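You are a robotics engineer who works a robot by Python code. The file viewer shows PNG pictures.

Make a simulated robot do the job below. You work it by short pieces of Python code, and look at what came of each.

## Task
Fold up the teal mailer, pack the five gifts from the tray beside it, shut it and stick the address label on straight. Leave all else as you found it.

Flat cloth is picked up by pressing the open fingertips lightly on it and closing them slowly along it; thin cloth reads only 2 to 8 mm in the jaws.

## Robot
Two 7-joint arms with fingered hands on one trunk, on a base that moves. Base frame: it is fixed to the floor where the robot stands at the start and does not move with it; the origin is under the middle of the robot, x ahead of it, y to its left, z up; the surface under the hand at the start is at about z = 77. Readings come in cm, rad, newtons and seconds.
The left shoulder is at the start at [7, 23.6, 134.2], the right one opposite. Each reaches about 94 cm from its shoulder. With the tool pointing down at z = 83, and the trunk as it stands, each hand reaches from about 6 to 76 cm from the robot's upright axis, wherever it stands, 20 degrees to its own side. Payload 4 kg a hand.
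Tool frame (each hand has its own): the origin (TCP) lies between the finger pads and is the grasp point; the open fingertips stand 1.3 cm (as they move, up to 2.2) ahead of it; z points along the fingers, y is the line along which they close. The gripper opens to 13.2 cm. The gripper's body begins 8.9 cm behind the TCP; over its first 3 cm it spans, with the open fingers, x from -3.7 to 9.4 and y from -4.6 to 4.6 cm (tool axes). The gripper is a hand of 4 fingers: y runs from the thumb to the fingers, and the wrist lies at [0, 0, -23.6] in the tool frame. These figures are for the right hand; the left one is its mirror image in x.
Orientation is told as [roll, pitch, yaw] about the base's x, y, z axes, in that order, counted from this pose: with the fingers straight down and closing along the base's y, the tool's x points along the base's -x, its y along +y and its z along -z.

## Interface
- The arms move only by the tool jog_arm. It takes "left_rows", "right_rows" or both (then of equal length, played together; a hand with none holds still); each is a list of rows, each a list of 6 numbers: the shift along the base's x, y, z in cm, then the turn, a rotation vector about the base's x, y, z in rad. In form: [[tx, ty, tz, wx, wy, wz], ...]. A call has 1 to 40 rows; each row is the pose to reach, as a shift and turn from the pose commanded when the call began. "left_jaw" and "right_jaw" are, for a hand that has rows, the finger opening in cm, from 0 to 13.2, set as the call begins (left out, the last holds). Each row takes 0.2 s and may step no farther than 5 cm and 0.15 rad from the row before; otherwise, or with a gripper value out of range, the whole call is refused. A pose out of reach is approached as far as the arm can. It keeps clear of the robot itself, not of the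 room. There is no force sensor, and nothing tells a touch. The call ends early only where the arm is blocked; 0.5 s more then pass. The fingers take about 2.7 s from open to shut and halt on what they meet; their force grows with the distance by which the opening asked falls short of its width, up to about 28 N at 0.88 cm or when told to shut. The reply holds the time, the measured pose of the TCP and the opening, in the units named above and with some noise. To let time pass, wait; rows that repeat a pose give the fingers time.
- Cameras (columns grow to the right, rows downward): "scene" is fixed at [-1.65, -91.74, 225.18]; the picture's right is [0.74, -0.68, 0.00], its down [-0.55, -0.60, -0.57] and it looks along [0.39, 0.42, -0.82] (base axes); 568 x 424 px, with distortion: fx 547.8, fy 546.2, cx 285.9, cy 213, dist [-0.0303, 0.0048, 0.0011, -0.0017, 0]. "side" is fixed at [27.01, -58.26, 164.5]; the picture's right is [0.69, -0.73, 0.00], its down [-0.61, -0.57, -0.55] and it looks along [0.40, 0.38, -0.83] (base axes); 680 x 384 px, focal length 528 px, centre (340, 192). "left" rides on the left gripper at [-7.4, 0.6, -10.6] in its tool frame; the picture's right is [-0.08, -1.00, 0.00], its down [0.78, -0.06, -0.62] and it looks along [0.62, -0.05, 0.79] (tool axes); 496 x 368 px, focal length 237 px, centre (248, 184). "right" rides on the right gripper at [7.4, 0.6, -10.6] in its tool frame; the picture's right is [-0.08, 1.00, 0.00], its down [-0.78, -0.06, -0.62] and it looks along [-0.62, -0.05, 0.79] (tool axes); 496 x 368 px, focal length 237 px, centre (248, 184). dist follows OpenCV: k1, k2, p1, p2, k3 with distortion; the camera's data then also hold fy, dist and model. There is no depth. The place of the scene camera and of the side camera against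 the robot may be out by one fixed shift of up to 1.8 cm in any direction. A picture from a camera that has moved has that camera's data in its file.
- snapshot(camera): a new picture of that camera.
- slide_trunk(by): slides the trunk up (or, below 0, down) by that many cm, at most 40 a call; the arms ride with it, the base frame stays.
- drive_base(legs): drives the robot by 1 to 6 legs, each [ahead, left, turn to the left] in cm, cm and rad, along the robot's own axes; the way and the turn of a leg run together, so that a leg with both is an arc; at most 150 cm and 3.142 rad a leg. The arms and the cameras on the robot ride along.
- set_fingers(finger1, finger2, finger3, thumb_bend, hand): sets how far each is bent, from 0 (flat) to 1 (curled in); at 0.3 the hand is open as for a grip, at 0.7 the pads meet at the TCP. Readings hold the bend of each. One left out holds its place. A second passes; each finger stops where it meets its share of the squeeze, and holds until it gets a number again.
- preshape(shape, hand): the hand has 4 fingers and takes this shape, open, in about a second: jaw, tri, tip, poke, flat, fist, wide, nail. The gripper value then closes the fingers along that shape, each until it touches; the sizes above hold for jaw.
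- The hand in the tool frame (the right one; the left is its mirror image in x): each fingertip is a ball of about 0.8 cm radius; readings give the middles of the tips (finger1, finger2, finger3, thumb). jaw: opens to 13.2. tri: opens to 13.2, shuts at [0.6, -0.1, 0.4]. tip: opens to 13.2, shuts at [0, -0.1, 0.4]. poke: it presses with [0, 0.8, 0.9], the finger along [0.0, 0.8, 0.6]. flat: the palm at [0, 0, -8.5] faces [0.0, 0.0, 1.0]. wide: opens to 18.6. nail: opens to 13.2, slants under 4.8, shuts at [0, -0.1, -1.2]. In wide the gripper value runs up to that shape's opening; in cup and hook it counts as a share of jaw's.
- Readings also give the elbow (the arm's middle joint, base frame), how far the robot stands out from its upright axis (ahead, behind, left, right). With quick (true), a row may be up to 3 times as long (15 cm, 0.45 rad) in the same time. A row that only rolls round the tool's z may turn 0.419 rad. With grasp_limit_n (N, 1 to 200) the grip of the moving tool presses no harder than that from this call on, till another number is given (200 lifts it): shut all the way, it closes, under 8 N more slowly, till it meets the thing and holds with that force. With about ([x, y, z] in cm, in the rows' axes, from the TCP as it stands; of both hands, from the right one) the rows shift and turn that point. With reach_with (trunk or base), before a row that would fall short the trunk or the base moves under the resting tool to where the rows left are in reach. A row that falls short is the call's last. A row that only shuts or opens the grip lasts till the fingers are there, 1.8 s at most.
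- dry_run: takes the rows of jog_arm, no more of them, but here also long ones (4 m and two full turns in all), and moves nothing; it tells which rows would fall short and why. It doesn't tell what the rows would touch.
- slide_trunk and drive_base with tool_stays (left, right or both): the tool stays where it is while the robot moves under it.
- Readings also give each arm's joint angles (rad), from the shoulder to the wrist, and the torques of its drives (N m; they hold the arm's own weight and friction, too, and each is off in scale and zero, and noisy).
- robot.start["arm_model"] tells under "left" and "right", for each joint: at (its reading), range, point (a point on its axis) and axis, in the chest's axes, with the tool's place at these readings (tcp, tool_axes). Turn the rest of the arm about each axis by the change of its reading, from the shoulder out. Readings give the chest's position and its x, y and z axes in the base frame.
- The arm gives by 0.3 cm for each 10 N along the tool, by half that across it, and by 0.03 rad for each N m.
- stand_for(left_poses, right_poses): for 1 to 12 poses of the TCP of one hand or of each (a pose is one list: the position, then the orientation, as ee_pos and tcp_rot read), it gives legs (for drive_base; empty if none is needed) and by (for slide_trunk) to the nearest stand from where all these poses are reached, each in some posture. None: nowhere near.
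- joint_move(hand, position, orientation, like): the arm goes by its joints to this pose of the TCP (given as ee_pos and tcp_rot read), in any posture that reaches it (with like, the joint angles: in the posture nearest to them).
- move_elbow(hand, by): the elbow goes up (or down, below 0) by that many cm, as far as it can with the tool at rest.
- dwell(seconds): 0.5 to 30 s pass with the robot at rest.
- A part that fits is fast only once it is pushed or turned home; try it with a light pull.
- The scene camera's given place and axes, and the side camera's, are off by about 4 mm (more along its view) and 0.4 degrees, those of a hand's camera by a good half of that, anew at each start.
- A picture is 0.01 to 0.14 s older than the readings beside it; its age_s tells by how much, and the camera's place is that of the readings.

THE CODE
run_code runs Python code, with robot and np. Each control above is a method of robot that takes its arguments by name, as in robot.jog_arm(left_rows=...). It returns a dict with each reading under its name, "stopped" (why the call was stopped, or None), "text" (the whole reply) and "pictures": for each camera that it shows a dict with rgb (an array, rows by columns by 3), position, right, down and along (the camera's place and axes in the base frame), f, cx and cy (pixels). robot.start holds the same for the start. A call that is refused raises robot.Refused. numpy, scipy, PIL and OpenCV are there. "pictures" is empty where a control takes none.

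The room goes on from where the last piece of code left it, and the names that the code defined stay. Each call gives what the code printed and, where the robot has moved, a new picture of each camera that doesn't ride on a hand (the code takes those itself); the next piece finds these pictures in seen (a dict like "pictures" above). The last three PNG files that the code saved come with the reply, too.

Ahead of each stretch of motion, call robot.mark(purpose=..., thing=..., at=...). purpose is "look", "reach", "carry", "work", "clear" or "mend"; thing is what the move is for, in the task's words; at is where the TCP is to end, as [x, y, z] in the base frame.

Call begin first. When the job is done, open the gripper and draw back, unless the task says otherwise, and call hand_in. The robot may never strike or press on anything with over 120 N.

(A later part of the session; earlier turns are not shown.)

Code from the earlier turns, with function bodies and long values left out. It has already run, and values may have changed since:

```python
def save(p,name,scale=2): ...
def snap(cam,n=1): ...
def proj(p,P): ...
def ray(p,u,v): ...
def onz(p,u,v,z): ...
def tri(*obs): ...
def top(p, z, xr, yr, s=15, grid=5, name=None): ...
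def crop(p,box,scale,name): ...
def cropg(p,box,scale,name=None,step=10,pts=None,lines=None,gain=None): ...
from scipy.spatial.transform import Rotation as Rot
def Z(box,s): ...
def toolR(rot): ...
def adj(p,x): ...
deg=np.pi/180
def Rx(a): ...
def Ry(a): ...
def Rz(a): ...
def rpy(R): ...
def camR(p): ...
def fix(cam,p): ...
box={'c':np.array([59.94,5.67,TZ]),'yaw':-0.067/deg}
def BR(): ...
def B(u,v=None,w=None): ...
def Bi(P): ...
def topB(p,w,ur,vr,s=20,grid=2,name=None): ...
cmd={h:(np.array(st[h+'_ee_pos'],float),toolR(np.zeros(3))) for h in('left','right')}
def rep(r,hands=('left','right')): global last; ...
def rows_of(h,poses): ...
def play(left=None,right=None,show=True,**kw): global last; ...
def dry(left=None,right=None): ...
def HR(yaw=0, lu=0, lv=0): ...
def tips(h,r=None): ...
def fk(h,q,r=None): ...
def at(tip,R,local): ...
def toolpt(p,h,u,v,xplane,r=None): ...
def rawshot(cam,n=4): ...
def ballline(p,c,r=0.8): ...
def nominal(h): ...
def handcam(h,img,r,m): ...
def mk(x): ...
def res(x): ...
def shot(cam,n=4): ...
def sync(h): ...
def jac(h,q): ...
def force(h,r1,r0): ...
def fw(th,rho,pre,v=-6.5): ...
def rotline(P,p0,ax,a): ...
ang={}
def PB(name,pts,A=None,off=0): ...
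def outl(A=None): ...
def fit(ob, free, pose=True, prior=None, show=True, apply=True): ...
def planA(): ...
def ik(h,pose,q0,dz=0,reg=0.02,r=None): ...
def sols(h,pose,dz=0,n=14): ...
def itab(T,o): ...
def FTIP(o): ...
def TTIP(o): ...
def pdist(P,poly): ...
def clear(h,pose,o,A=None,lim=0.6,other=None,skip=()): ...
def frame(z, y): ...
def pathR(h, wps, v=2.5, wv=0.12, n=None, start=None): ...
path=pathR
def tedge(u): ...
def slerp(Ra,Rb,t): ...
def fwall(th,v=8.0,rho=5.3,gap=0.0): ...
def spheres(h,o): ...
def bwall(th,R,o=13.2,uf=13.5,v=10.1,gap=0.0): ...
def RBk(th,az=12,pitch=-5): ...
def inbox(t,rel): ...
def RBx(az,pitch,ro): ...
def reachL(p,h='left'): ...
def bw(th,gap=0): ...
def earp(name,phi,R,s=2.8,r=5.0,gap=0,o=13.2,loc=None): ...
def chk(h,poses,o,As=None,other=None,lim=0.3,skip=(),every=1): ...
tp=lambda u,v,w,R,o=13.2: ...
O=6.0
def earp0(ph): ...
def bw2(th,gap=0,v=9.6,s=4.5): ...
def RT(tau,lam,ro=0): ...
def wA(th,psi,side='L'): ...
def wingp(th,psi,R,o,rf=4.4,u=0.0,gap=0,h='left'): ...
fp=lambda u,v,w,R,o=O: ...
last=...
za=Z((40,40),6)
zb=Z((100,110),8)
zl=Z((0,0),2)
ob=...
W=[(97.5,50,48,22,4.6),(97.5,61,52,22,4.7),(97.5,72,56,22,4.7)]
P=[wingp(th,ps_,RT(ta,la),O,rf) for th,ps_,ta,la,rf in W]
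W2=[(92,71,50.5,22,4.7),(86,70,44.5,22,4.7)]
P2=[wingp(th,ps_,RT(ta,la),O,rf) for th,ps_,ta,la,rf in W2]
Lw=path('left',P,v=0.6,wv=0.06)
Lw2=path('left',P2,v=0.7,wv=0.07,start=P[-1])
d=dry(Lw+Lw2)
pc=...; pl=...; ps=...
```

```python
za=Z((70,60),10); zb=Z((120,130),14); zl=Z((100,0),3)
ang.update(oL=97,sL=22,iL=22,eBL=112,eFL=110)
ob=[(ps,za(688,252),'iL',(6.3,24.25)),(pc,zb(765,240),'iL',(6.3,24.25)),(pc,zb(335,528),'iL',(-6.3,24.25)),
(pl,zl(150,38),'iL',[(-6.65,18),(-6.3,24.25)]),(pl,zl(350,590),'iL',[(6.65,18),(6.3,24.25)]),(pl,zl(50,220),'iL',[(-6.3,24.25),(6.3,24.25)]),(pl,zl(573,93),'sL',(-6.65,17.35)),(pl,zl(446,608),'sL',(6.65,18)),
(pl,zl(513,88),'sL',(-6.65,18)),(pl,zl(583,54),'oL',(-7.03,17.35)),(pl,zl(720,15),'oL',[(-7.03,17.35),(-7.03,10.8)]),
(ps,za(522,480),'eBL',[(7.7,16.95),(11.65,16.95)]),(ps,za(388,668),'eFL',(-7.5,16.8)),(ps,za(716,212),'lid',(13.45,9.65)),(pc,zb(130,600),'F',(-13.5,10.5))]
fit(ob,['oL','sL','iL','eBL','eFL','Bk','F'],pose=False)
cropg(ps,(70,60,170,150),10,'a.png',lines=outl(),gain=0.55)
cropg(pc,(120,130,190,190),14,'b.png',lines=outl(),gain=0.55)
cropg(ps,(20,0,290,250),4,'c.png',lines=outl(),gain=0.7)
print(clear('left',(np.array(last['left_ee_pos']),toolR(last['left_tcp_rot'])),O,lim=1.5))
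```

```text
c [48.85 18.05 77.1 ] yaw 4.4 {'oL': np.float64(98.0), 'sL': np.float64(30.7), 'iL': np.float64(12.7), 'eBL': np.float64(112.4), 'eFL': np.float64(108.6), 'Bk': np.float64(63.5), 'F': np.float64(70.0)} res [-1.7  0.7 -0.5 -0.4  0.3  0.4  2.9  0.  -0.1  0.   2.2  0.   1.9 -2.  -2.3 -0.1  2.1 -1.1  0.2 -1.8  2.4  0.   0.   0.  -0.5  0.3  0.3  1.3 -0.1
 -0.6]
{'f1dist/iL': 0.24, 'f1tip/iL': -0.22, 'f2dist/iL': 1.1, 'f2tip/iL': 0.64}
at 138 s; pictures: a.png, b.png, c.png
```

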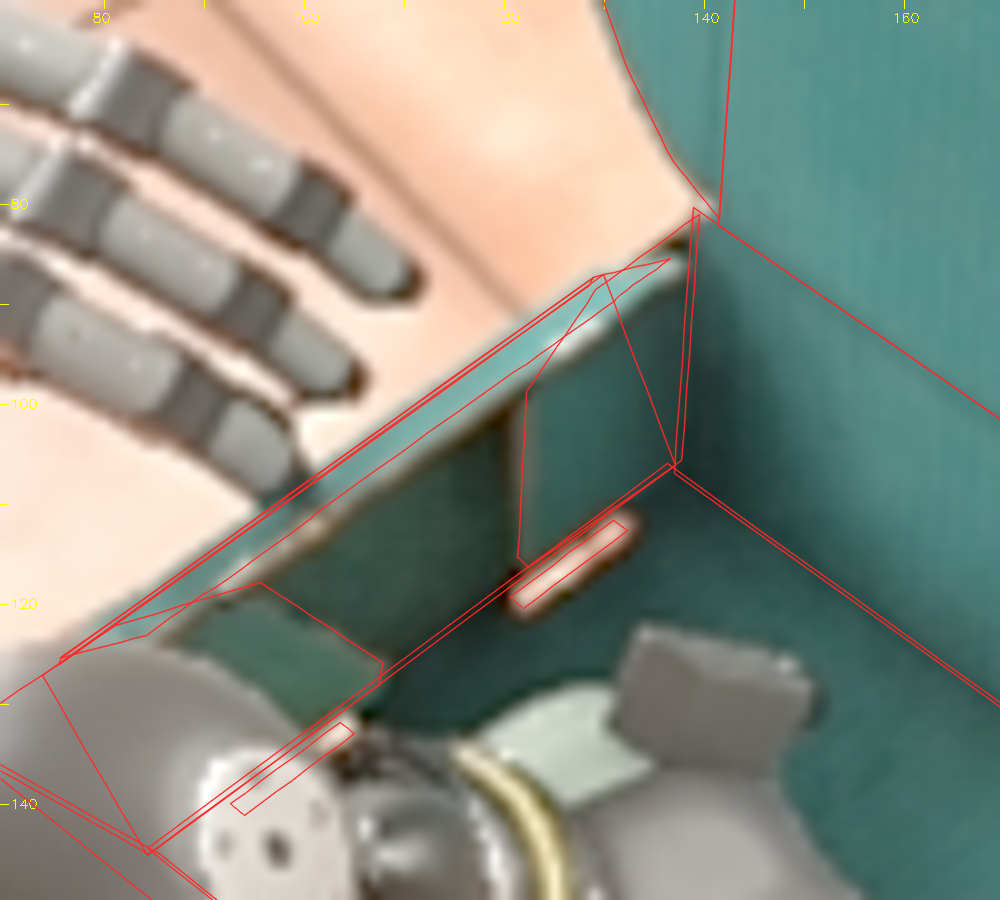

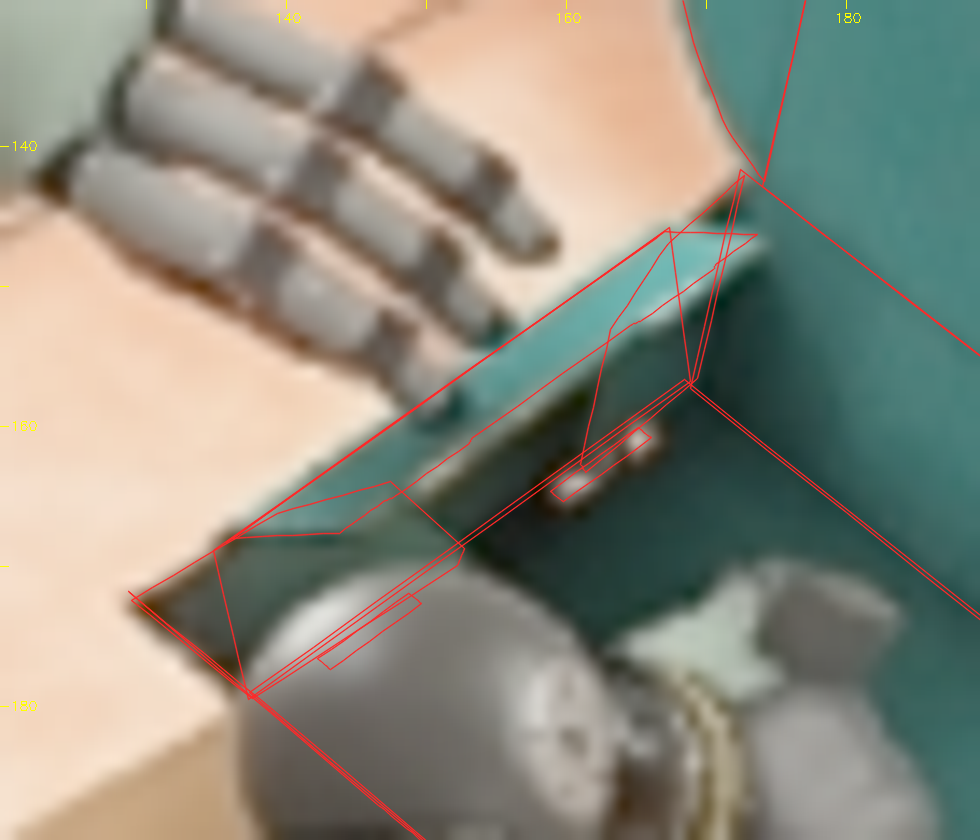

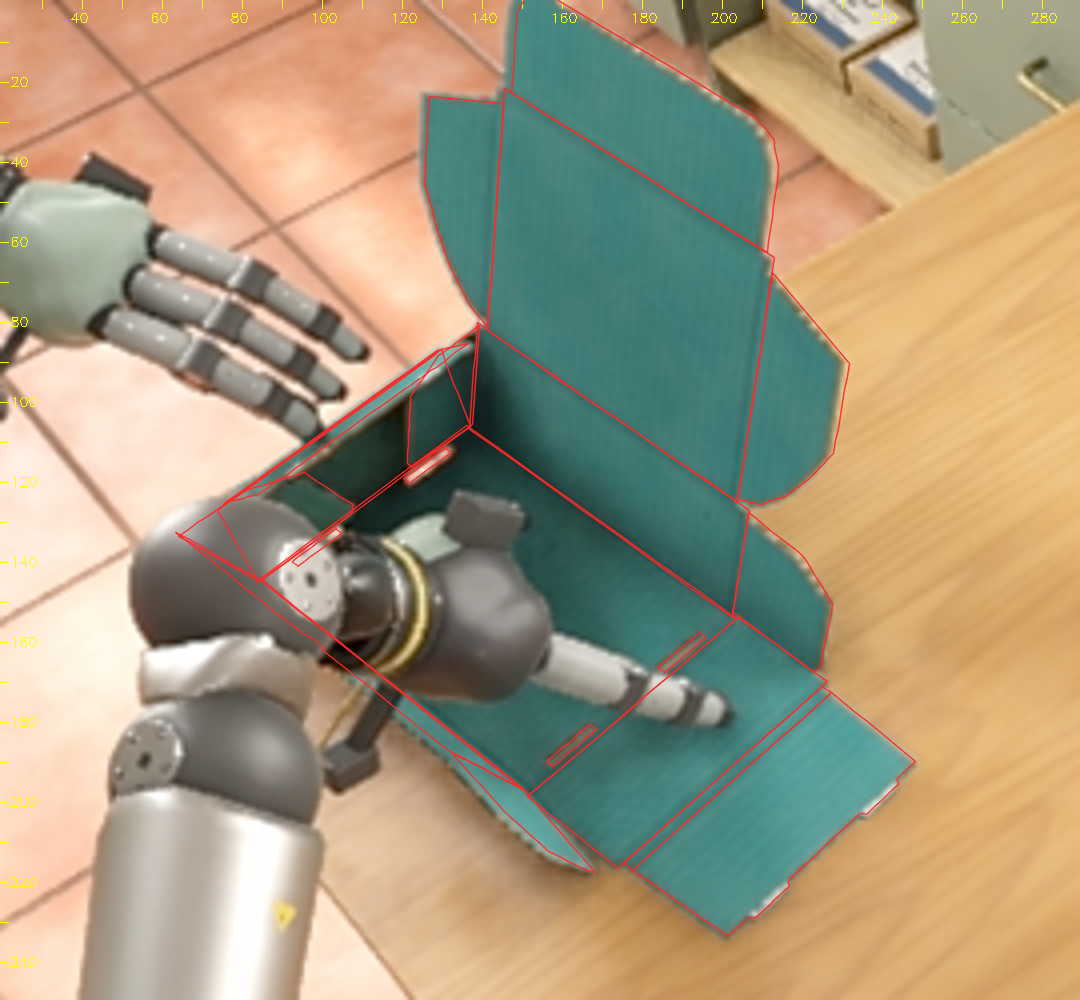

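```python
ang.update(sL=22,iL=22,Bk=64)
def RV(tau,lam=0,ro=0):
    t,l=tau*deg,lam*deg
    z=np.array([np.sin(l)*np.cos(t),np.cos(l)*np.cos(t),-np.sin(t)]); y=np.array([np.cos(l),-np.sin(l),0])
    return frame(z,y)@Rz(ro)
tc=lambda u,v,w,R:(B([u,v,w]),R)
R0=cmd['right'][1]; Rv=RV(23)
print(np.round(Bi(cmd['right'][0]),2), Rot.from_matrix(Rv@R0.T).magnitude()/deg)
wps=[tc(1.2,-7.6,4.0,R0),tc(0.6,-13,7.5,slerp(R0,Rv,0.25)),tc(0.2,-19.5,7.0,slerp(R0,Rv,0.65)),tc(0.2,-20.0,4.6,Rv),tc(0.2,-18.3,3.0,Rv)]
Rp=path('right',wps,v=2.6,wv=0.13)
print(len(Rp)); chk('right',Rp,13.2,lim=0.8,skip=('floor',))
dry(None,Rp+[tc(0,-10,3.3,RV(20))])
q=np.array(last['right_joint angles'])
for p in Rp[::3]+[Rp[-1],tc(0,-10,3.3,RV(20))]:
    q,e,el=ik('right',p,q); print(np.round(q,2),round(e,2),np.round(el))
PL=wingp(97.5,60,RT(50,22),O,4.5); print(np.round(Bi(PL[0]+PL[1]@FTIP(O)),1),np.round(Bi(PL[0]+PL[1]@TTIP(O)),1))
```

```text
[ 1.19 -7.44  1.12] 126.55473705435513
25
0 [ 1.2 -7.5  1.7] {'cam/F': 0.16, 'thdist/oR': -0.05, 'thtip/oR': -0.44, 'f1dist/table': 0.19, 'f1tip/table': -0.18, 'thdist/table': 0.17, 'thtip/table': -0.22}
1 [ 1.2 -7.5  3.3] {'cam/F': 0.65}
2 [ 1.2 -7.8  4.6] {}
3 [ 1.1 -8.6  5.7] {}
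4 [ 0.9 -9.9  6.5] {}
5 [  0.8 -11.2   7.1] {}
6 [  0.6 -12.5   7.5] {}
7 [  0.6 -13.4   7.5] {}
8 [  0.5 -14.4   7.5] {}
9 [  0.4 -15.5   7.4] {}
10 [  0.4 -16.5   7.4] {}
11 [  0.3 -17.4   7.3] {}
12 [  0.3 -18.2   7.3] {}
13 [  0.2 -18.9   7.2] {}
14 [  0.2 -19.3   7.1] {}
15 [  0.2 -19.5   7. ] {}
16 [  0.2 -19.7   6.8] {}
17 [  0.2 -19.8   6.6] {}
18 [  0.2 -19.8   6.4] {}
19 [  0.2 -19.9   6. ] {}
20 [  0.2 -20.    5.6] {}
21 [  0.2 -20.    5.1] {}
22 [  0.2 -19.9   4.5] {}
23 [  0.2 -18.7   3.4] {'f1tip/eBR': 0.75, 'f2tip/eBR': 0.6, 'f3dist/iR': 0.59, 'f3tip/iR': 0.49, 'f3dist/table': 0.46, 'f3tip/table': 0.29}
24 [  0.2 -18.3   3. ] {'f1dist/eBR': 0.69, 'f1tip/eBR': 0.49, 'f2dist/eBR': 0.57, 'f2tip/eBR': 0.12, 'f3tip/oR': 0.72, 'f3dist/sR': 0.76, 'f3tip/sR': 0.44, 'f3mid/iR': 0.74, 'f3dist/iR': 0.29, 'f3tip/iR': 0.24, 'f3dist/table': 0.07, 'f3tip/table': -0.1}
every row is in reach
right fingertips at the last pose, as now bent (base frame): [[56.9, 9.9, 82.3], [57.0, 9.1, 80.2], [57.0, 8.5, 78.0], [42.0, 7.8, 80.2]]
[ 0.08  0.32 -0.69  2.03  0.03 -1.31 -0.93] 0.0 [ 12. -17.  90.]
[-0.01  0.12 -0.47  2.11 -0.02 -1.47 -1.09] 0.0 [  9. -11.  89.]
[ 0.03 -0.23 -0.11  2.09  0.11 -1.78 -1.37] 0.0 [11. -0. 90.]
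[ 0.16 -0.31  0.1   1.99  0.22 -1.99 -1.41] 0.0 [15.  2. 91.]
[ 0.23 -0.4   0.33  1.92  0.19 -2.01 -1.31] 2.97 [17.  4. 93.]
[ 0.28 -0.4   0.41  1.83  0.33 -2.01 -1.23] 5.79 [18.  4. 93.]
[ 0.39 -0.4   0.56  1.64  0.46 -2.01 -1.09] 8.59 [22.  4. 94.]
[ 0.66 -0.4   1.08  1.31  0.12 -2.01 -0.78] 9.25 [28.  3. 98.]
[ 0.66 -0.4   1.12  1.24  0.09 -2.01 -0.77] 7.76 [28.  3. 98.]
[ 0.66 -0.4   1.12  1.24  0.09 -2.01 -0.77] 7.76 [28.  3. 98.]
[ 0.69 -0.4   1.07  1.01  0.28 -2.01 -0.89] 7.44 [29.  3. 99.]
[-0.   6.1 10.4] [-0.  12.1  5.5]
at 138 s; pictures: scene, side
```

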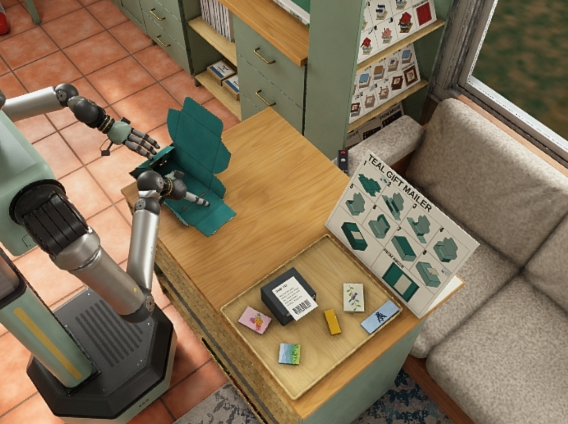

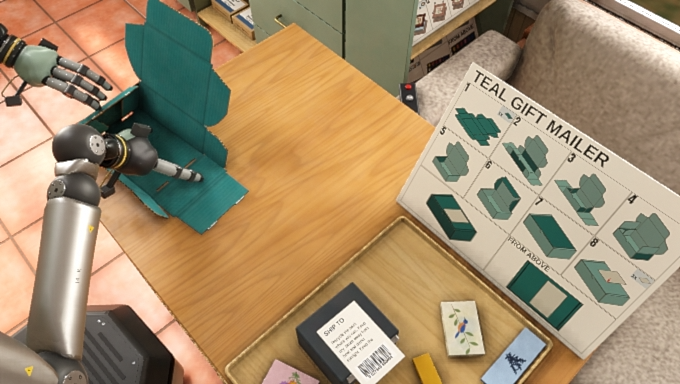

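```python
sols('right',tc(0.2,-19,3.6,Rv),n=12)
print(); sols('right',tc(0,-10,3.3,RV(20)),n=12)
wps=[tc(1.2,-7.7,4.0,R0),tc(0.7,-12.5,7.0,slerp(R0,Rv,0.25)),tc(0.3,-18,6.8,slerp(R0,Rv,0.62)),tc(0.2,-19.3,4.0,Rv)]
Rp=path('right',wps,v=2.6,wv=0.14)
print(len(Rp)); chk('right',Rp,13.2,lim=0.8,skip=('floor',),every=2)
d=robot.dry_run(right_rows=rows_of('right',Rp)); print(d['text']); print([k for k in d.keys()])
```

```text
[ 0.62  0.67 -0.63  1.08 -1.47  0.47  1.5 ] [ 25. -28. 102.]
   [ 0.62  0.67 -0.63  1.08 -1.47  0.47  1.5 ] [ 25. -28. 102.]
   [ 0.66  0.71 -0.75  1.12 -1.38  0.55  1.55] [ 25. -30. 103.]
   [ 0.73  0.79 -0.97  1.19 -1.19  0.69  1.66] [ 26. -31. 105.]

   [ 0.49  0.48 -0.43  1.17 -1.47  0.26  1.57] [ 24. -23.  97.]
   [ 0.49  0.48 -0.43  1.17 -1.47  0.26  1.57] [ 24. -23.  97.]
   [ 0.51  0.52 -0.52  1.2  -1.4   0.33  1.61] [ 24. -24.  98.]
   [ 0.53  0.56 -0.6   1.22 -1.34  0.38  1.64] [ 24. -25.  99.]
   [ 0.64  0.69 -0.91  1.31 -1.07  0.57  1.79] [ 25. -28. 102.]
24
0 [ 1.2 -7.5  1.7] {'cam/F': 0.16, 'thdist/oR': -0.08, 'thtip/oR': -0.48, 'f1dist/table': 0.16, 'f1tip/table': -0.21, 'thdist/table': 0.14, 'thtip/table': -0.26}
2 [ 1.2 -7.9  4.5] {}
4 [ 1.  -9.6  6.1] {}
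6 [  0.8 -11.9   6.9] {}
8 [  0.6 -13.7   7. ] {}
10 [  0.5 -15.4   7. ] {}
12 [  0.4 -17.    6.9] {}
14 [  0.3 -18.    6.8] {}
16 [  0.3 -18.5   6.5] {}
18 [  0.2 -18.9   5.9] {}
20 [  0.2 -19.2   5. ] {}
22 [  0.2 -19.3   4.1] {}
23 [  0.2 -19.3   4. ] {}
every row is in reach
right fingertips at the last pose, as now bent (base frame): [[57.8, 0.8, 83.0], [57.9, -0.1, 80.9], [57.9, -0.9, 78.7], [42.9, -1.4, 80.9]]
['stopped', 'text', 'every row is in reach', 'right fingertips at the last pose, as now bent (base frame)', 'pictures']
at 138 s; pictures: scene, side
```

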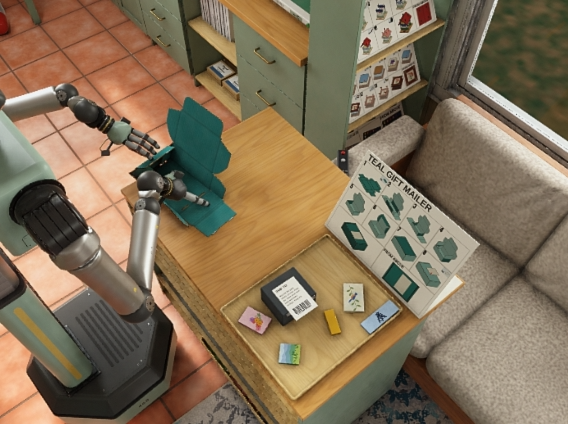

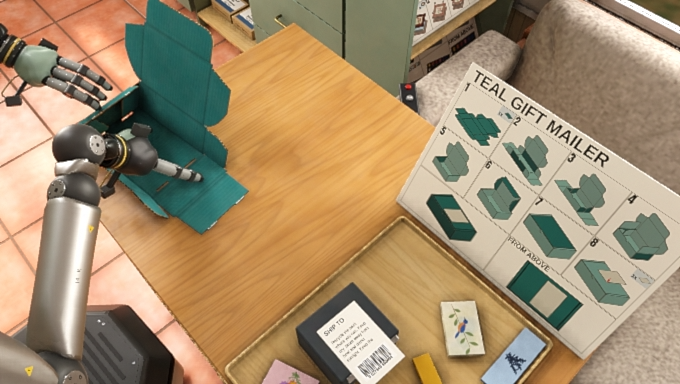

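```python
PL=wingp(97.5,62,RT(51,22),O,4.5)
Lq=path('left',[PL],n=4)
robot.mark(purpose='work',thing='left side wall of the mailer',at=[float(x) for x in PL[0]])
r=play(Lq,show=False)
robot.mark(purpose='reach',thing='front and back walls of the mailer',at=[float(x) for x in Rp[-1][0]])
r=play(None,Rp)
if not r['stopped']:
    r=robot.preshape(shape='wide',hand='right'); rep(r)
    print(r['right_fingertips']); print(Bi(tips('right')).round(2)); print(Bi(tips('left')).round(2))
ps=shot('side'); pc=shot('scene'); pl=shot('left'); pr=shot('right')
ang.update(wA(97.5,60))
cropg(ps,(20,0,340,280),3,'a.png',lines=outl(),gain=0.7)
cropg(pl,(0,0,496,368),2,'b.png',lines=outl(),gain=0.7)
cropg(pr,(0,0,496,368),2,'c.png',lines=outl(),gain=0.7)
```

```text
right pos [50.47 -1.27 81.03] err [-0.06 -0.09 -0.07] roterr [-0.004  0.005  0.008] w 13.18 box [  0.13 -19.39   3.93]
   q [0.838, 0.883, -1.204, 1.304, -0.979, 0.785, 1.82] tau [17.17, 6.74, 9.64, 2.05, 0.71, 0.42, -0.08]
['clock: 147.2', "right joints allow a turn about the tool's z of: [1.396, -5.76]"]
left pos [47.89 27.11 85.4 ] err [-0.06 -0.08 -0.01] roterr [-0.009  0.     0.   ] w 6.01 box [-0.26  9.11  8.3 ]
   q [0.19, 0.812, -0.375, 2.178, -1.077, -0.471, 0.679] tau [9.63, 8.66, 6.41, 3.27, 1.17, 0.2, 0.1]
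right pos [50.42 -1.31 81.04] err [-0.11 -0.13 -0.06] roterr [-0.003  0.004  0.008] w 18.43 box [  0.08 -19.42   3.94]
   q [0.838, 0.885, -1.204, 1.307, -0.977, 0.784, 1.82] tau [16.89, 6.2, 9.76, 1.81, 0.63, 0.48, -0.04]
['clock: 148.1']
[[2.28, 10.25, -1.22], [0.06, 10.13, -1.31], [-2.25, 10.1, -1.16], [0.04, -10.1, -1.5]]
[[ 10.34 -19.57   6.48]
 [ 10.22 -20.52   4.47]
 [ 10.19 -21.29   2.29]
 [-10.01 -20.87   4.61]]
[[-2.21  5.19  9.74]
 [-0.1   5.85 10.31]
 [ 2.03  6.54 10.9 ]
 [-0.13 12.01  5.51]]
at 148 s; pictures: scene, side, a.png, b.png, c.png
```

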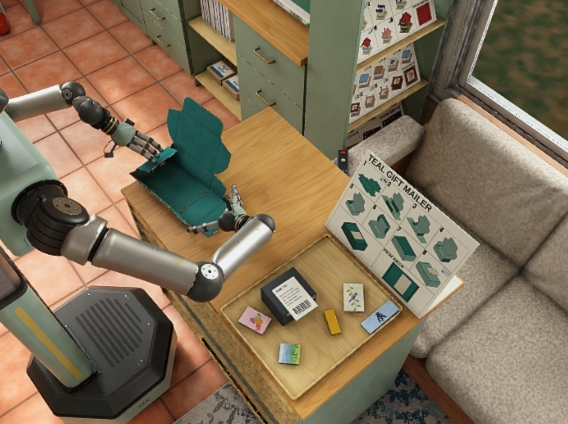

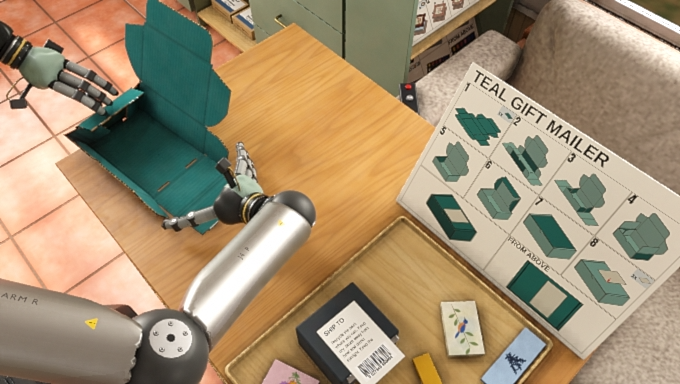

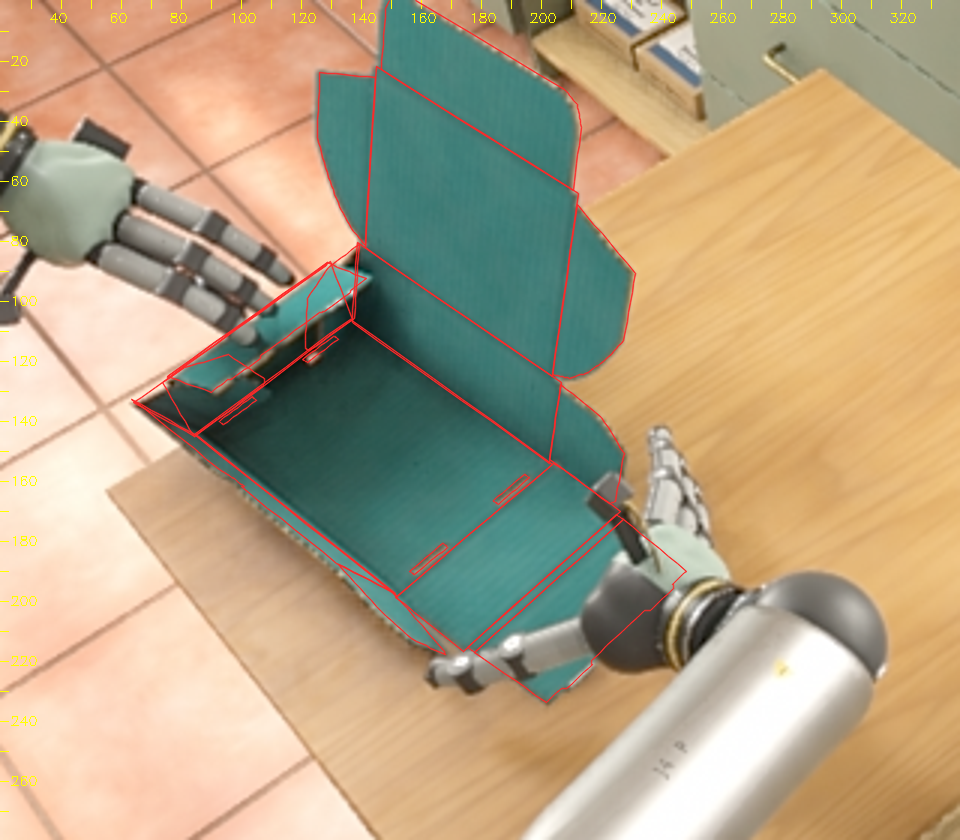

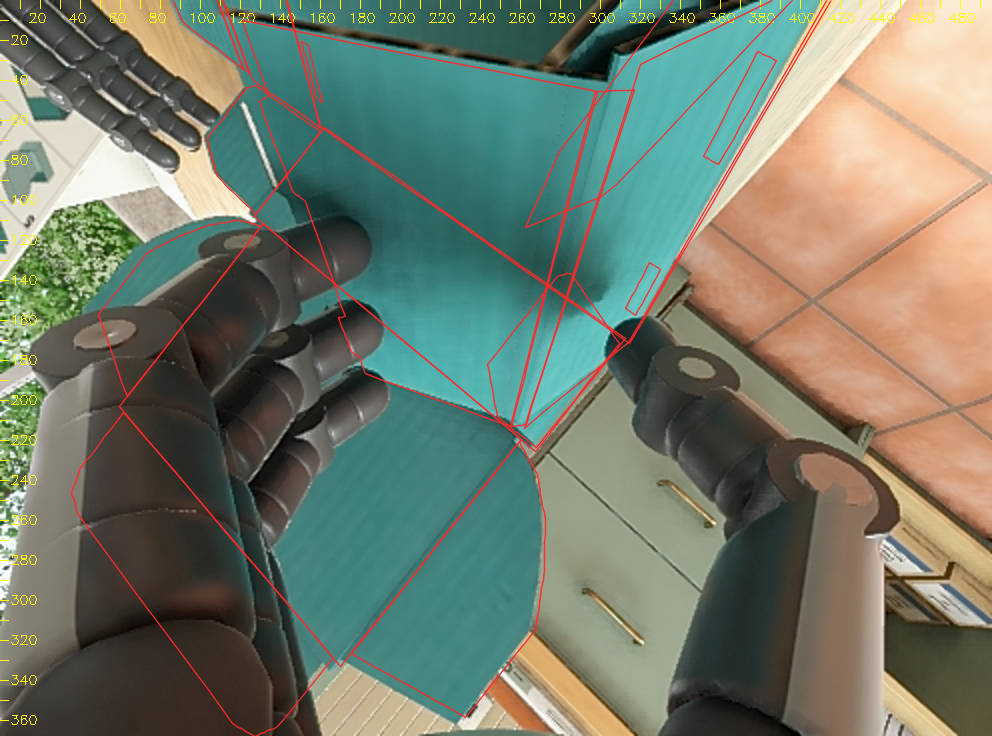

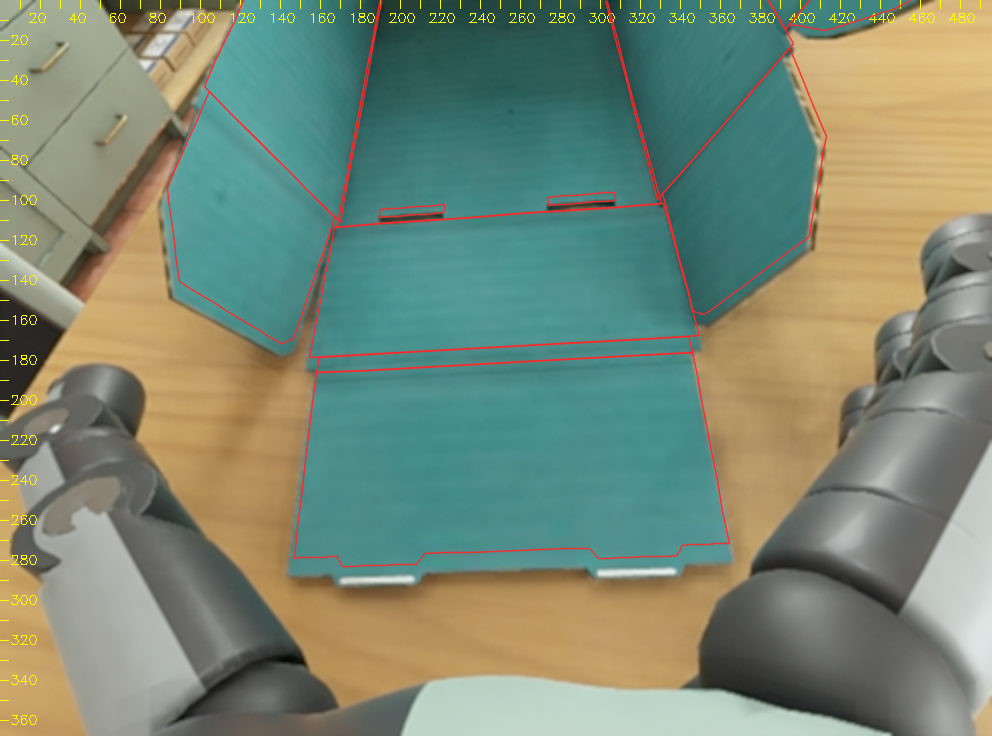

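```python
zr=Z((0,0),2); za=Z((20,0),3)
ob=[(pr,zr(289,575),'iR',(-6.3,-24.25)),(pr,zr(733,562),'iR',(6.3,-24.25)),(pr,zr(306,371),'oR',(-7.03,-17.35)),(pr,zr(701,349),'oR',(7.03,-17.35)),
(pr,zr(171,298),'eFR',(-11.65,-16.95)),(pr,zr(281,356),'eFR',(-7.7,-16.95)),(pr,zr(161,200),'eFR',(-13.05,-14.5)),(pr,zr(813,249),'eBR',(11.65,-16.95)),(pr,zr(706,325),'eBR',(7.7,-16.95)),(pr,zr(820,145),'eBR',(13.05,-14.5)),
(pr,zr(202,88),'F',(-13.5,-10.5)),(pr,zr(412,214),'floor',(-3.67,-10.17)),(pr,zr(581,205),'floor',(3.67,-10.17)),
(ps,za(317,71),'dL',(24.1,15.2)),(ps,za(635,273),'dR',(24.1,-15.2)),(ps,za(131,403),'F',(-13.5,10.5)),(ps,za(547,704),'iR',(-6.3,-24.25))]
fit(ob,['F','Bk','eFR','eBR'])
cropg(pr,(0,0,496,368),2,'c.png',lines=outl(),gain=0.7)
T=Bi(tips('right')); print(T.round(2))
for n,pts in (('eFR',[(-7.7,-16.95),(-11.65,-16.95),(-13.05,-14.5),(-13.3,-10.5)]),('eBR',[(7.7,-16.95),(11.65,-16.95),(13.05,-14.5),(13.3,-10.5)])): print(n,PB(n,pts).round(2).tolist())
```

```text
c [48.849 17.587 77.1  ] yaw 4.42 {'F': np.float64(70.3), 'Bk': np.float64(65.9), 'eFR': np.float64(-8.9), 'eBR': np.float64(1.1)} res [ 0.6  0.1 -0.3 -0.5  0.1 -1.   0.4 -1.   0.9 -2.  -2.  -0.6  0.2 -1.2 -1.7 -0.7  0.2  0.4  2.8  0.1 -1.1  3.1 -0.8  2.5  0.3  0.8 -0.2  1.9 -0.4
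  2.   1.6 -0.2  1.3  0.9]
[[ 10.37 -19.11   6.48]
 [ 10.25 -20.06   4.47]
 [ 10.22 -20.83   2.29]
 [ -9.98 -20.4    4.61]]
eFR [[-8.12, -16.87, 0.52], [-9.46, -16.87, 4.24], [-9.57, -14.45, 5.68], [-9.07, -10.5, 6.13]]
eBR [[7.13, -16.95, 0.88], [8.74, -16.95, 4.49], [9.36, -14.5, 5.75], [9.53, -10.5, 5.94]]
at 148 s; pictures: c.png
```

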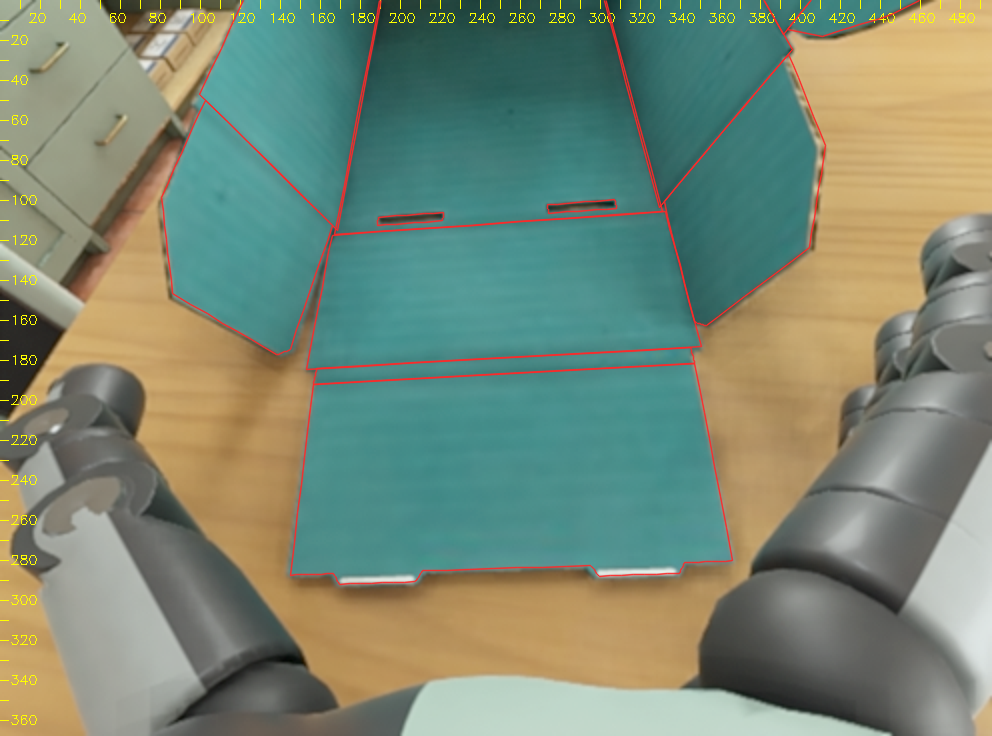

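```python
Rv=RV(19)
Rp=path('right',[tc(-0.1,-16.0,2.95,RV(21)),tc(-0.1,-13,2.95,Rv),tc(0.0,-9.9,2.95,Rv)],v=1.1)
Rc=[tc(0.05,-9.9,w,Rv) for w in (3.1,3.25,3.3)]
d=dry(None,Rp+Rc)
if 'every row' in d['text']:
    robot.mark(purpose='work',thing='front and back walls of the mailer',at=[float(x) for x in Rc[-1][0]])
    r=play(None,Rp,show=False)
    pr0=shot('right'); ps0=shot('side')
    cropg(pr0,(0,0,496,368),2,'b.png',lines=outl(),gain=0.7)
    cropg(ps0,(20,0,340,280),3,'a.png',lines=outl(),gain=0.7)
    rep(r); print(Bi(tips('right')).round(2)); print(Bi(tips('left')).round(2))
```

```text
every row is in reach
right fingertips at the last pose, as now bent (base frame): [[59.9, 8.2, 82.9], [59.8, 7.4, 80.7], [59.9, 6.7, 78.6], [39.7, 5.5, 80.9]]
left pos [47.93 27.26 85.48] err [-0.02  0.07  0.07] roterr [-0.001  0.001  0.002] w 6.14 box [-0.17  9.72  8.38]
   q [0.19, 0.813, -0.377, 2.176, -1.077, -0.476, 0.675] tau [9.42, 6.2, 5.75, 3.96, 1.83, 0.95, 0.2]
right pos [49.62  7.39 80.12] err [ 0.01 -0.33  0.07] roterr [ 0.004 -0.002  0.004] w 18.58 box [ -0.02 -10.23   3.02]
   q [0.738, 0.771, -1.152, 1.367, -0.846, 0.691, 1.909] tau [15.84, 1.22, 7.84, 3.89, 0.54, 0.59, -0.04]
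['clock: 150.6', "right joints allow a turn about the tool's z of: [1.396, -5.76]"]
[[ 10.19 -10.7    5.67]
 [ 10.15 -11.49   3.48]
 [ 10.12 -12.09   1.33]
 [-10.31 -11.85   3.51]]
[[-1.99  5.78  9.68]
 [-0.01  6.45 10.37]
 [ 2.12  7.13 10.96]
 [-0.09 12.73  5.48]]
at 151 s; pictures: scene, side, b.png, a.png
```

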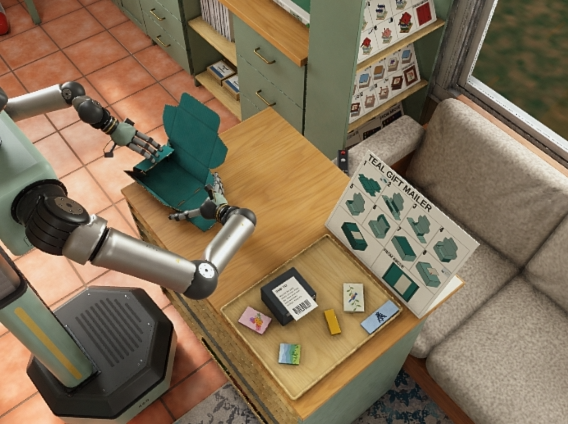

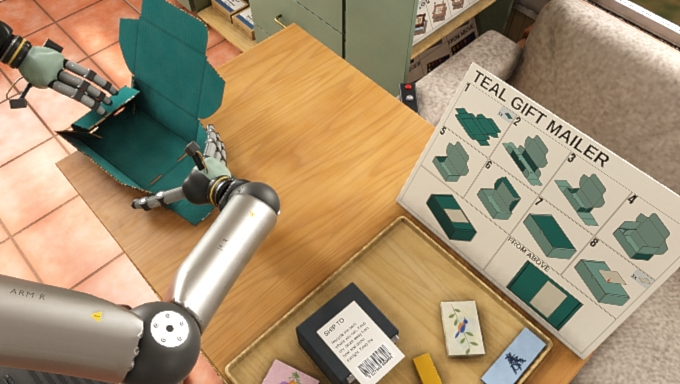

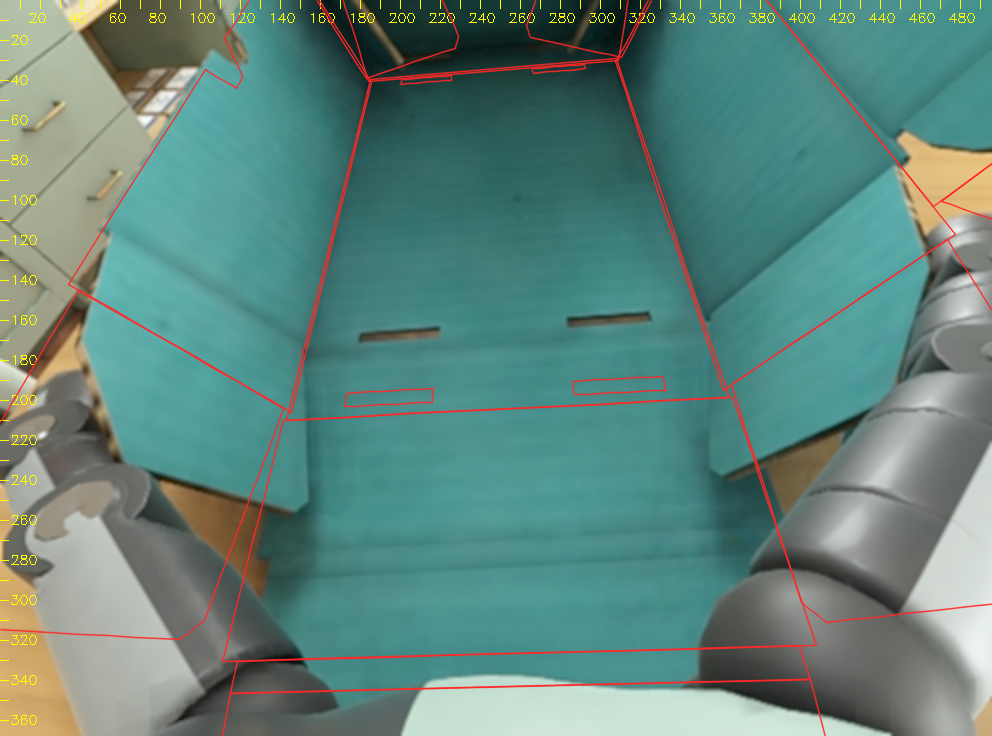

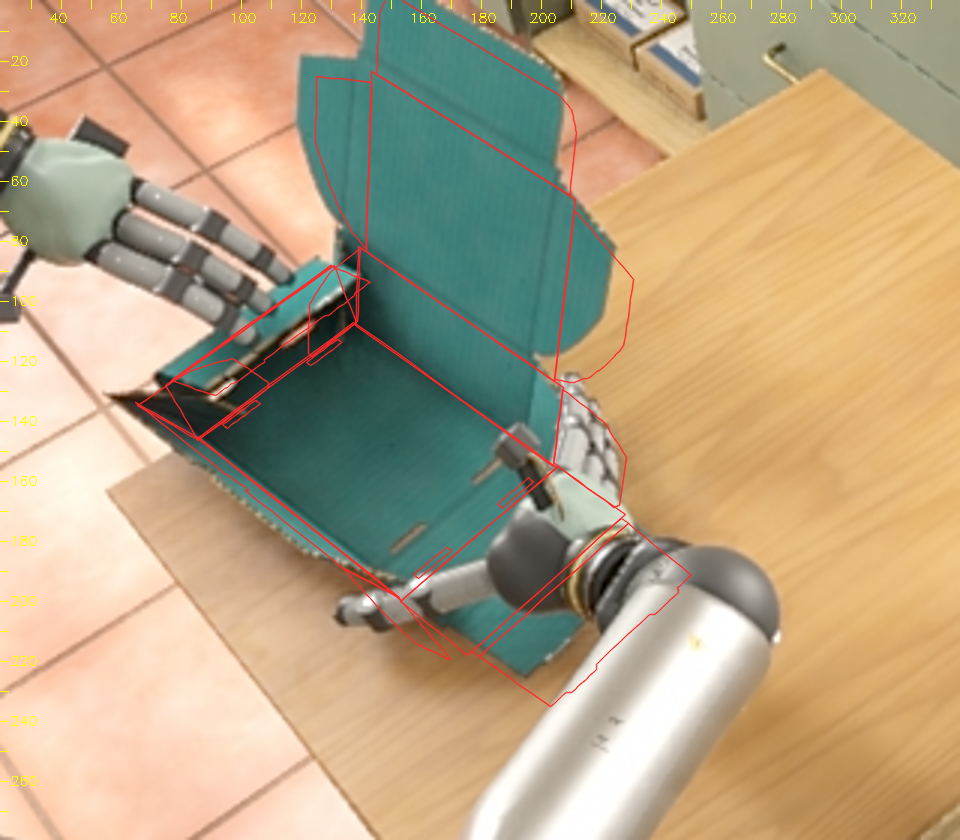

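```python
pr=pr0; ps=ps0; pl=shot('left'); pc=shot('scene')
box['c']=box['c']+BR()@[0,2.2,0]
ob=[(pr,zr(400,334),'floor',(-3.67,-10.17)),(pr,zr(609,318),'floor',(3.67,-10.17)),(ps,za(526,677),'iR',(-6.3,-24.25)),
(pr,zr(294,513),'eFR',(-7.7,-16.95)),(pr,zr(118,465),'eFR',(-11.65,-16.95)),(pr,zr(78,335),'eFR',(-13.05,-14.5)),(pr,zr(103,231),'F',(-13.5,-10.5)),
(pr,zr(724,479),'eBR',(7.7,-16.95)),(pr,zr(885,405),'eBR',(11.65,-16.95)),(pr,zr(933,255),'eBR',(13.05,-14.5)),(pr,zr(910,158),'Bk',(13.45,-10.5)),
(ps,za(301,56),'dL',(24.1,15.2)),(ps,za(616,247),'dR',(24.1,-15.2)),(ps,za(105,394),'F',(-13.5,10.5)),(ps,za(407,537),'floor',(-3.67,-10.17))]
fit(ob,['F','Bk','eFR','eBR','lid'])
ang.update(wA(112,50))
cropg(pr,(0,0,496,368),2,'c.png',lines=outl(),gain=0.7)
cropg(pl,(0,0,496,368),2,'b.png',lines=outl(),gain=0.7)
cropg(ps,(40,40,220,190),6,'a.png',lines=outl(),gain=0.6)
print(Bi(tips('right')).round(2)); print(Bi(tips('left')).round(2))
```

```text
c [48.752 20.157 77.1  ] yaw 5.21 {'F': np.float64(61.8), 'Bk': np.float64(64.8), 'eFR': np.float64(16.0), 'eBR': np.float64(21.6), 'lid': np.float64(-3.2)} res [ 1.6  0.5  2.1  1.1  0.9  1.1 -0.5 -1.1  1.4 -1.  -1.6  3.  -0.4 -3.1 -0.2 -1.6  0.4 -2.9  0.2  5.4 -1.7 -1.   0.2  1.1  0.3  2.  -0.1  1.   1.3
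  1.3]
[[  9.9  -13.41   5.67]
 [  9.85 -14.19   3.48]
 [  9.82 -14.8    1.33]
 [-10.61 -14.27   3.51]]
[[-2.05  3.24  9.68]
 [-0.05  3.88 10.37]
 [ 2.09  4.53 10.96]
 [-0.05 10.16  5.48]]
at 151 s; pictures: c.png, b.png, a.png
```

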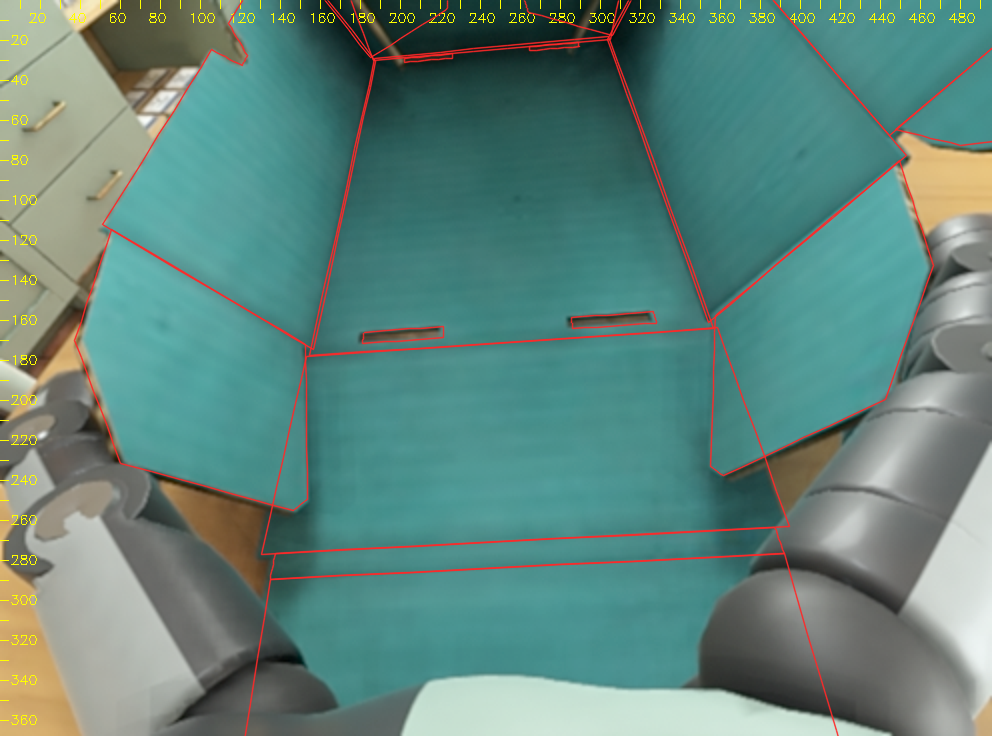

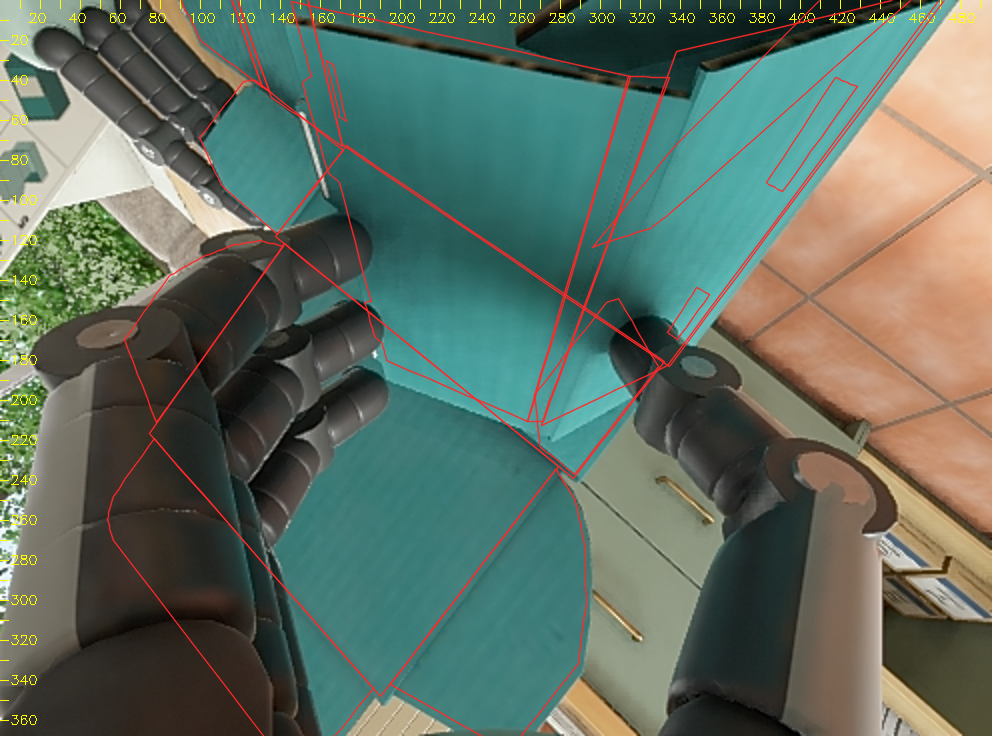

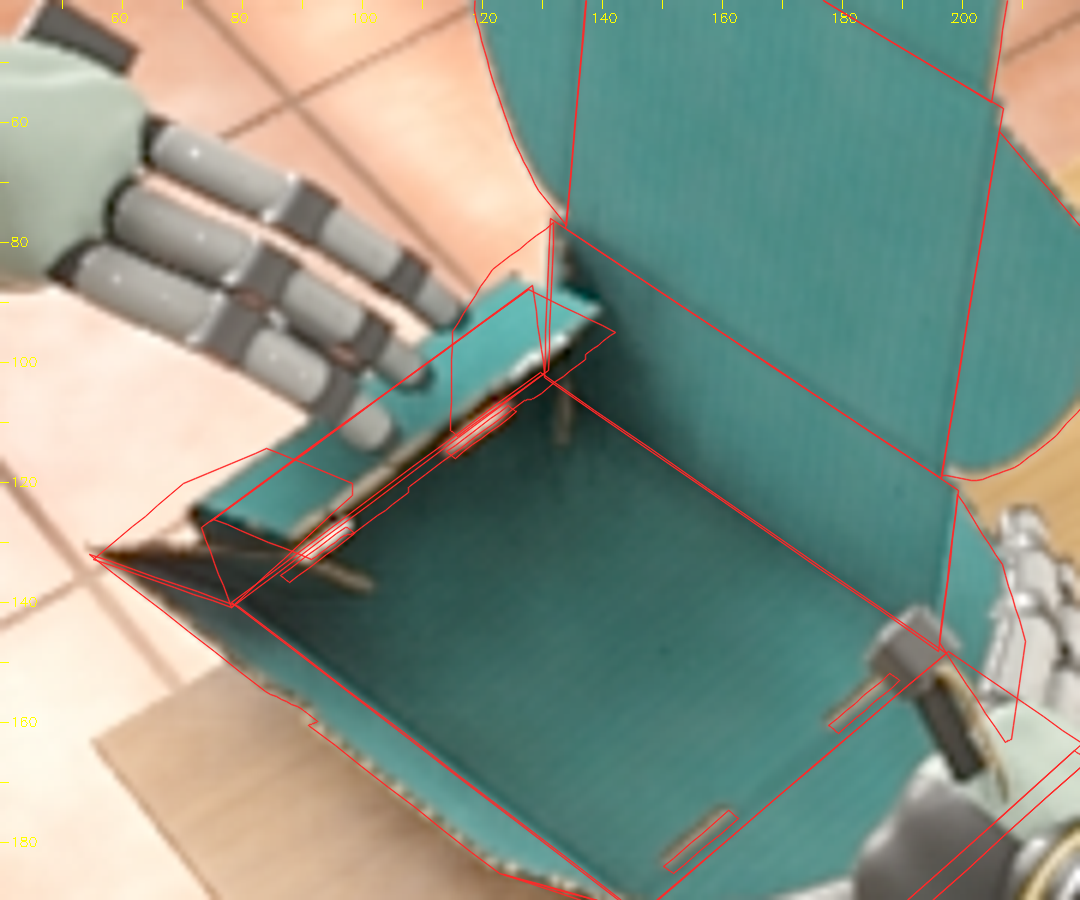

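```python
za=Z((40,40),6); zl=Z((0,0),2)
ang.update(wA(107,55)); ang.update(eBL=150,eFL=150)
ob=[(pl,zl(703,70),'oL',(-7.03,17.35)),(pl,zl(692,99),'sL',(-6.65,17.35)),(pl,zl(450,54),'iL',[(-6.65,18),(-6.3,24.25)]),(pl,zl(460,403),'iL',[(6.65,18),(6.3,24.25)]),(pl,zl(553,440),'oL',(7.03,17.35)),
(ps,za(601,311),'iL',(6.3,24.25)),(ps,za(290,541),'iL',(-6.3,24.25)),(ps,za(188,512),'oL',(-7.03,17.35)),(ps,za(374,587),'eFL',(-7.5,16.8)),(ps,za(563,443),'eBL',(7.5,16.8))]
fit(ob,['oL','sL','iL','eBL','eFL'],pose=False)
print([round(float(tedge(u)),1) for u in (-7,0,7)])
O2=8.9
W=[(104,50,43,22,5.2,7.0),(98,42,31,23,4.9,8.0),(91,38,21,24,4.6,O2),(84,36,13,24,4.5,O2)]
P=[wingp(th,ps_,RT(ta,la),o,rf) for th,ps_,ta,la,rf,o in W]
chk('left',P,[w[5] for w in W],[wA(w[0],w[1]) for w in W],lim=1.2)
for p,w in zip(P,W): print(np.round(Bi(p[0]+p[1]@FTIP(w[5])),1),np.round(Bi(p[0]+p[1]@TTIP(w[5])),1))
```

```text
c [48.752 20.157 77.1  ] yaw 5.21 {'oL': np.float64(106.9), 'sL': np.float64(28.8), 'iL': np.float64(24.4), 'eBL': np.float64(146.6), 'eFL': np.float64(144.3)} res [-0.1  1.1  1.  -0.5  0.3  0.   0.4  0.  -2.1 -1.4 -0.3  0.8  0.7  0.3  0.1  0.7 -0.  -0.  -0.1  1.7]
[8.7, 7.6, 6.5]
0 [-0.2  8.2  8. ] {'thdist/oL': 0.64, 'thtip/oL': 0.22, 'f1dist/iL': 0.51, 'f1tip/iL': 0.0, 'f2tip/iL': 0.8}
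1 [-0.2  9.8  7.8] {'thdist/oL': 1.17, 'thtip/oL': 0.74, 'f1dist/iL': 0.49, 'f1tip/iL': 0.0, 'f2tip/iL': 0.85}
2 [-0.2 11.3  7.3] {'thtip/oL': 1.13, 'f1dist/iL': 0.47, 'f1tip/iL': 0.0, 'f2tip/iL': 0.89}
3 [-0.2 12.3  7.1] {'thtip/oL': 1.2, 'f1dist/iL': 0.47, 'f1tip/iL': 0.0, 'f2tip/iL': 0.89}
[-0.   4.9 10.8] [-0.  10.9  4.5]
[-0.   6.9 11.7] [-0.  12.1  3.3]
[ 0.  9. 12.] [-0.  12.9  2.1]
[-0.  10.7 12.1] [-0.  13.1  1.7]
at 151 s; pictures: none, as the robot has not moved
```

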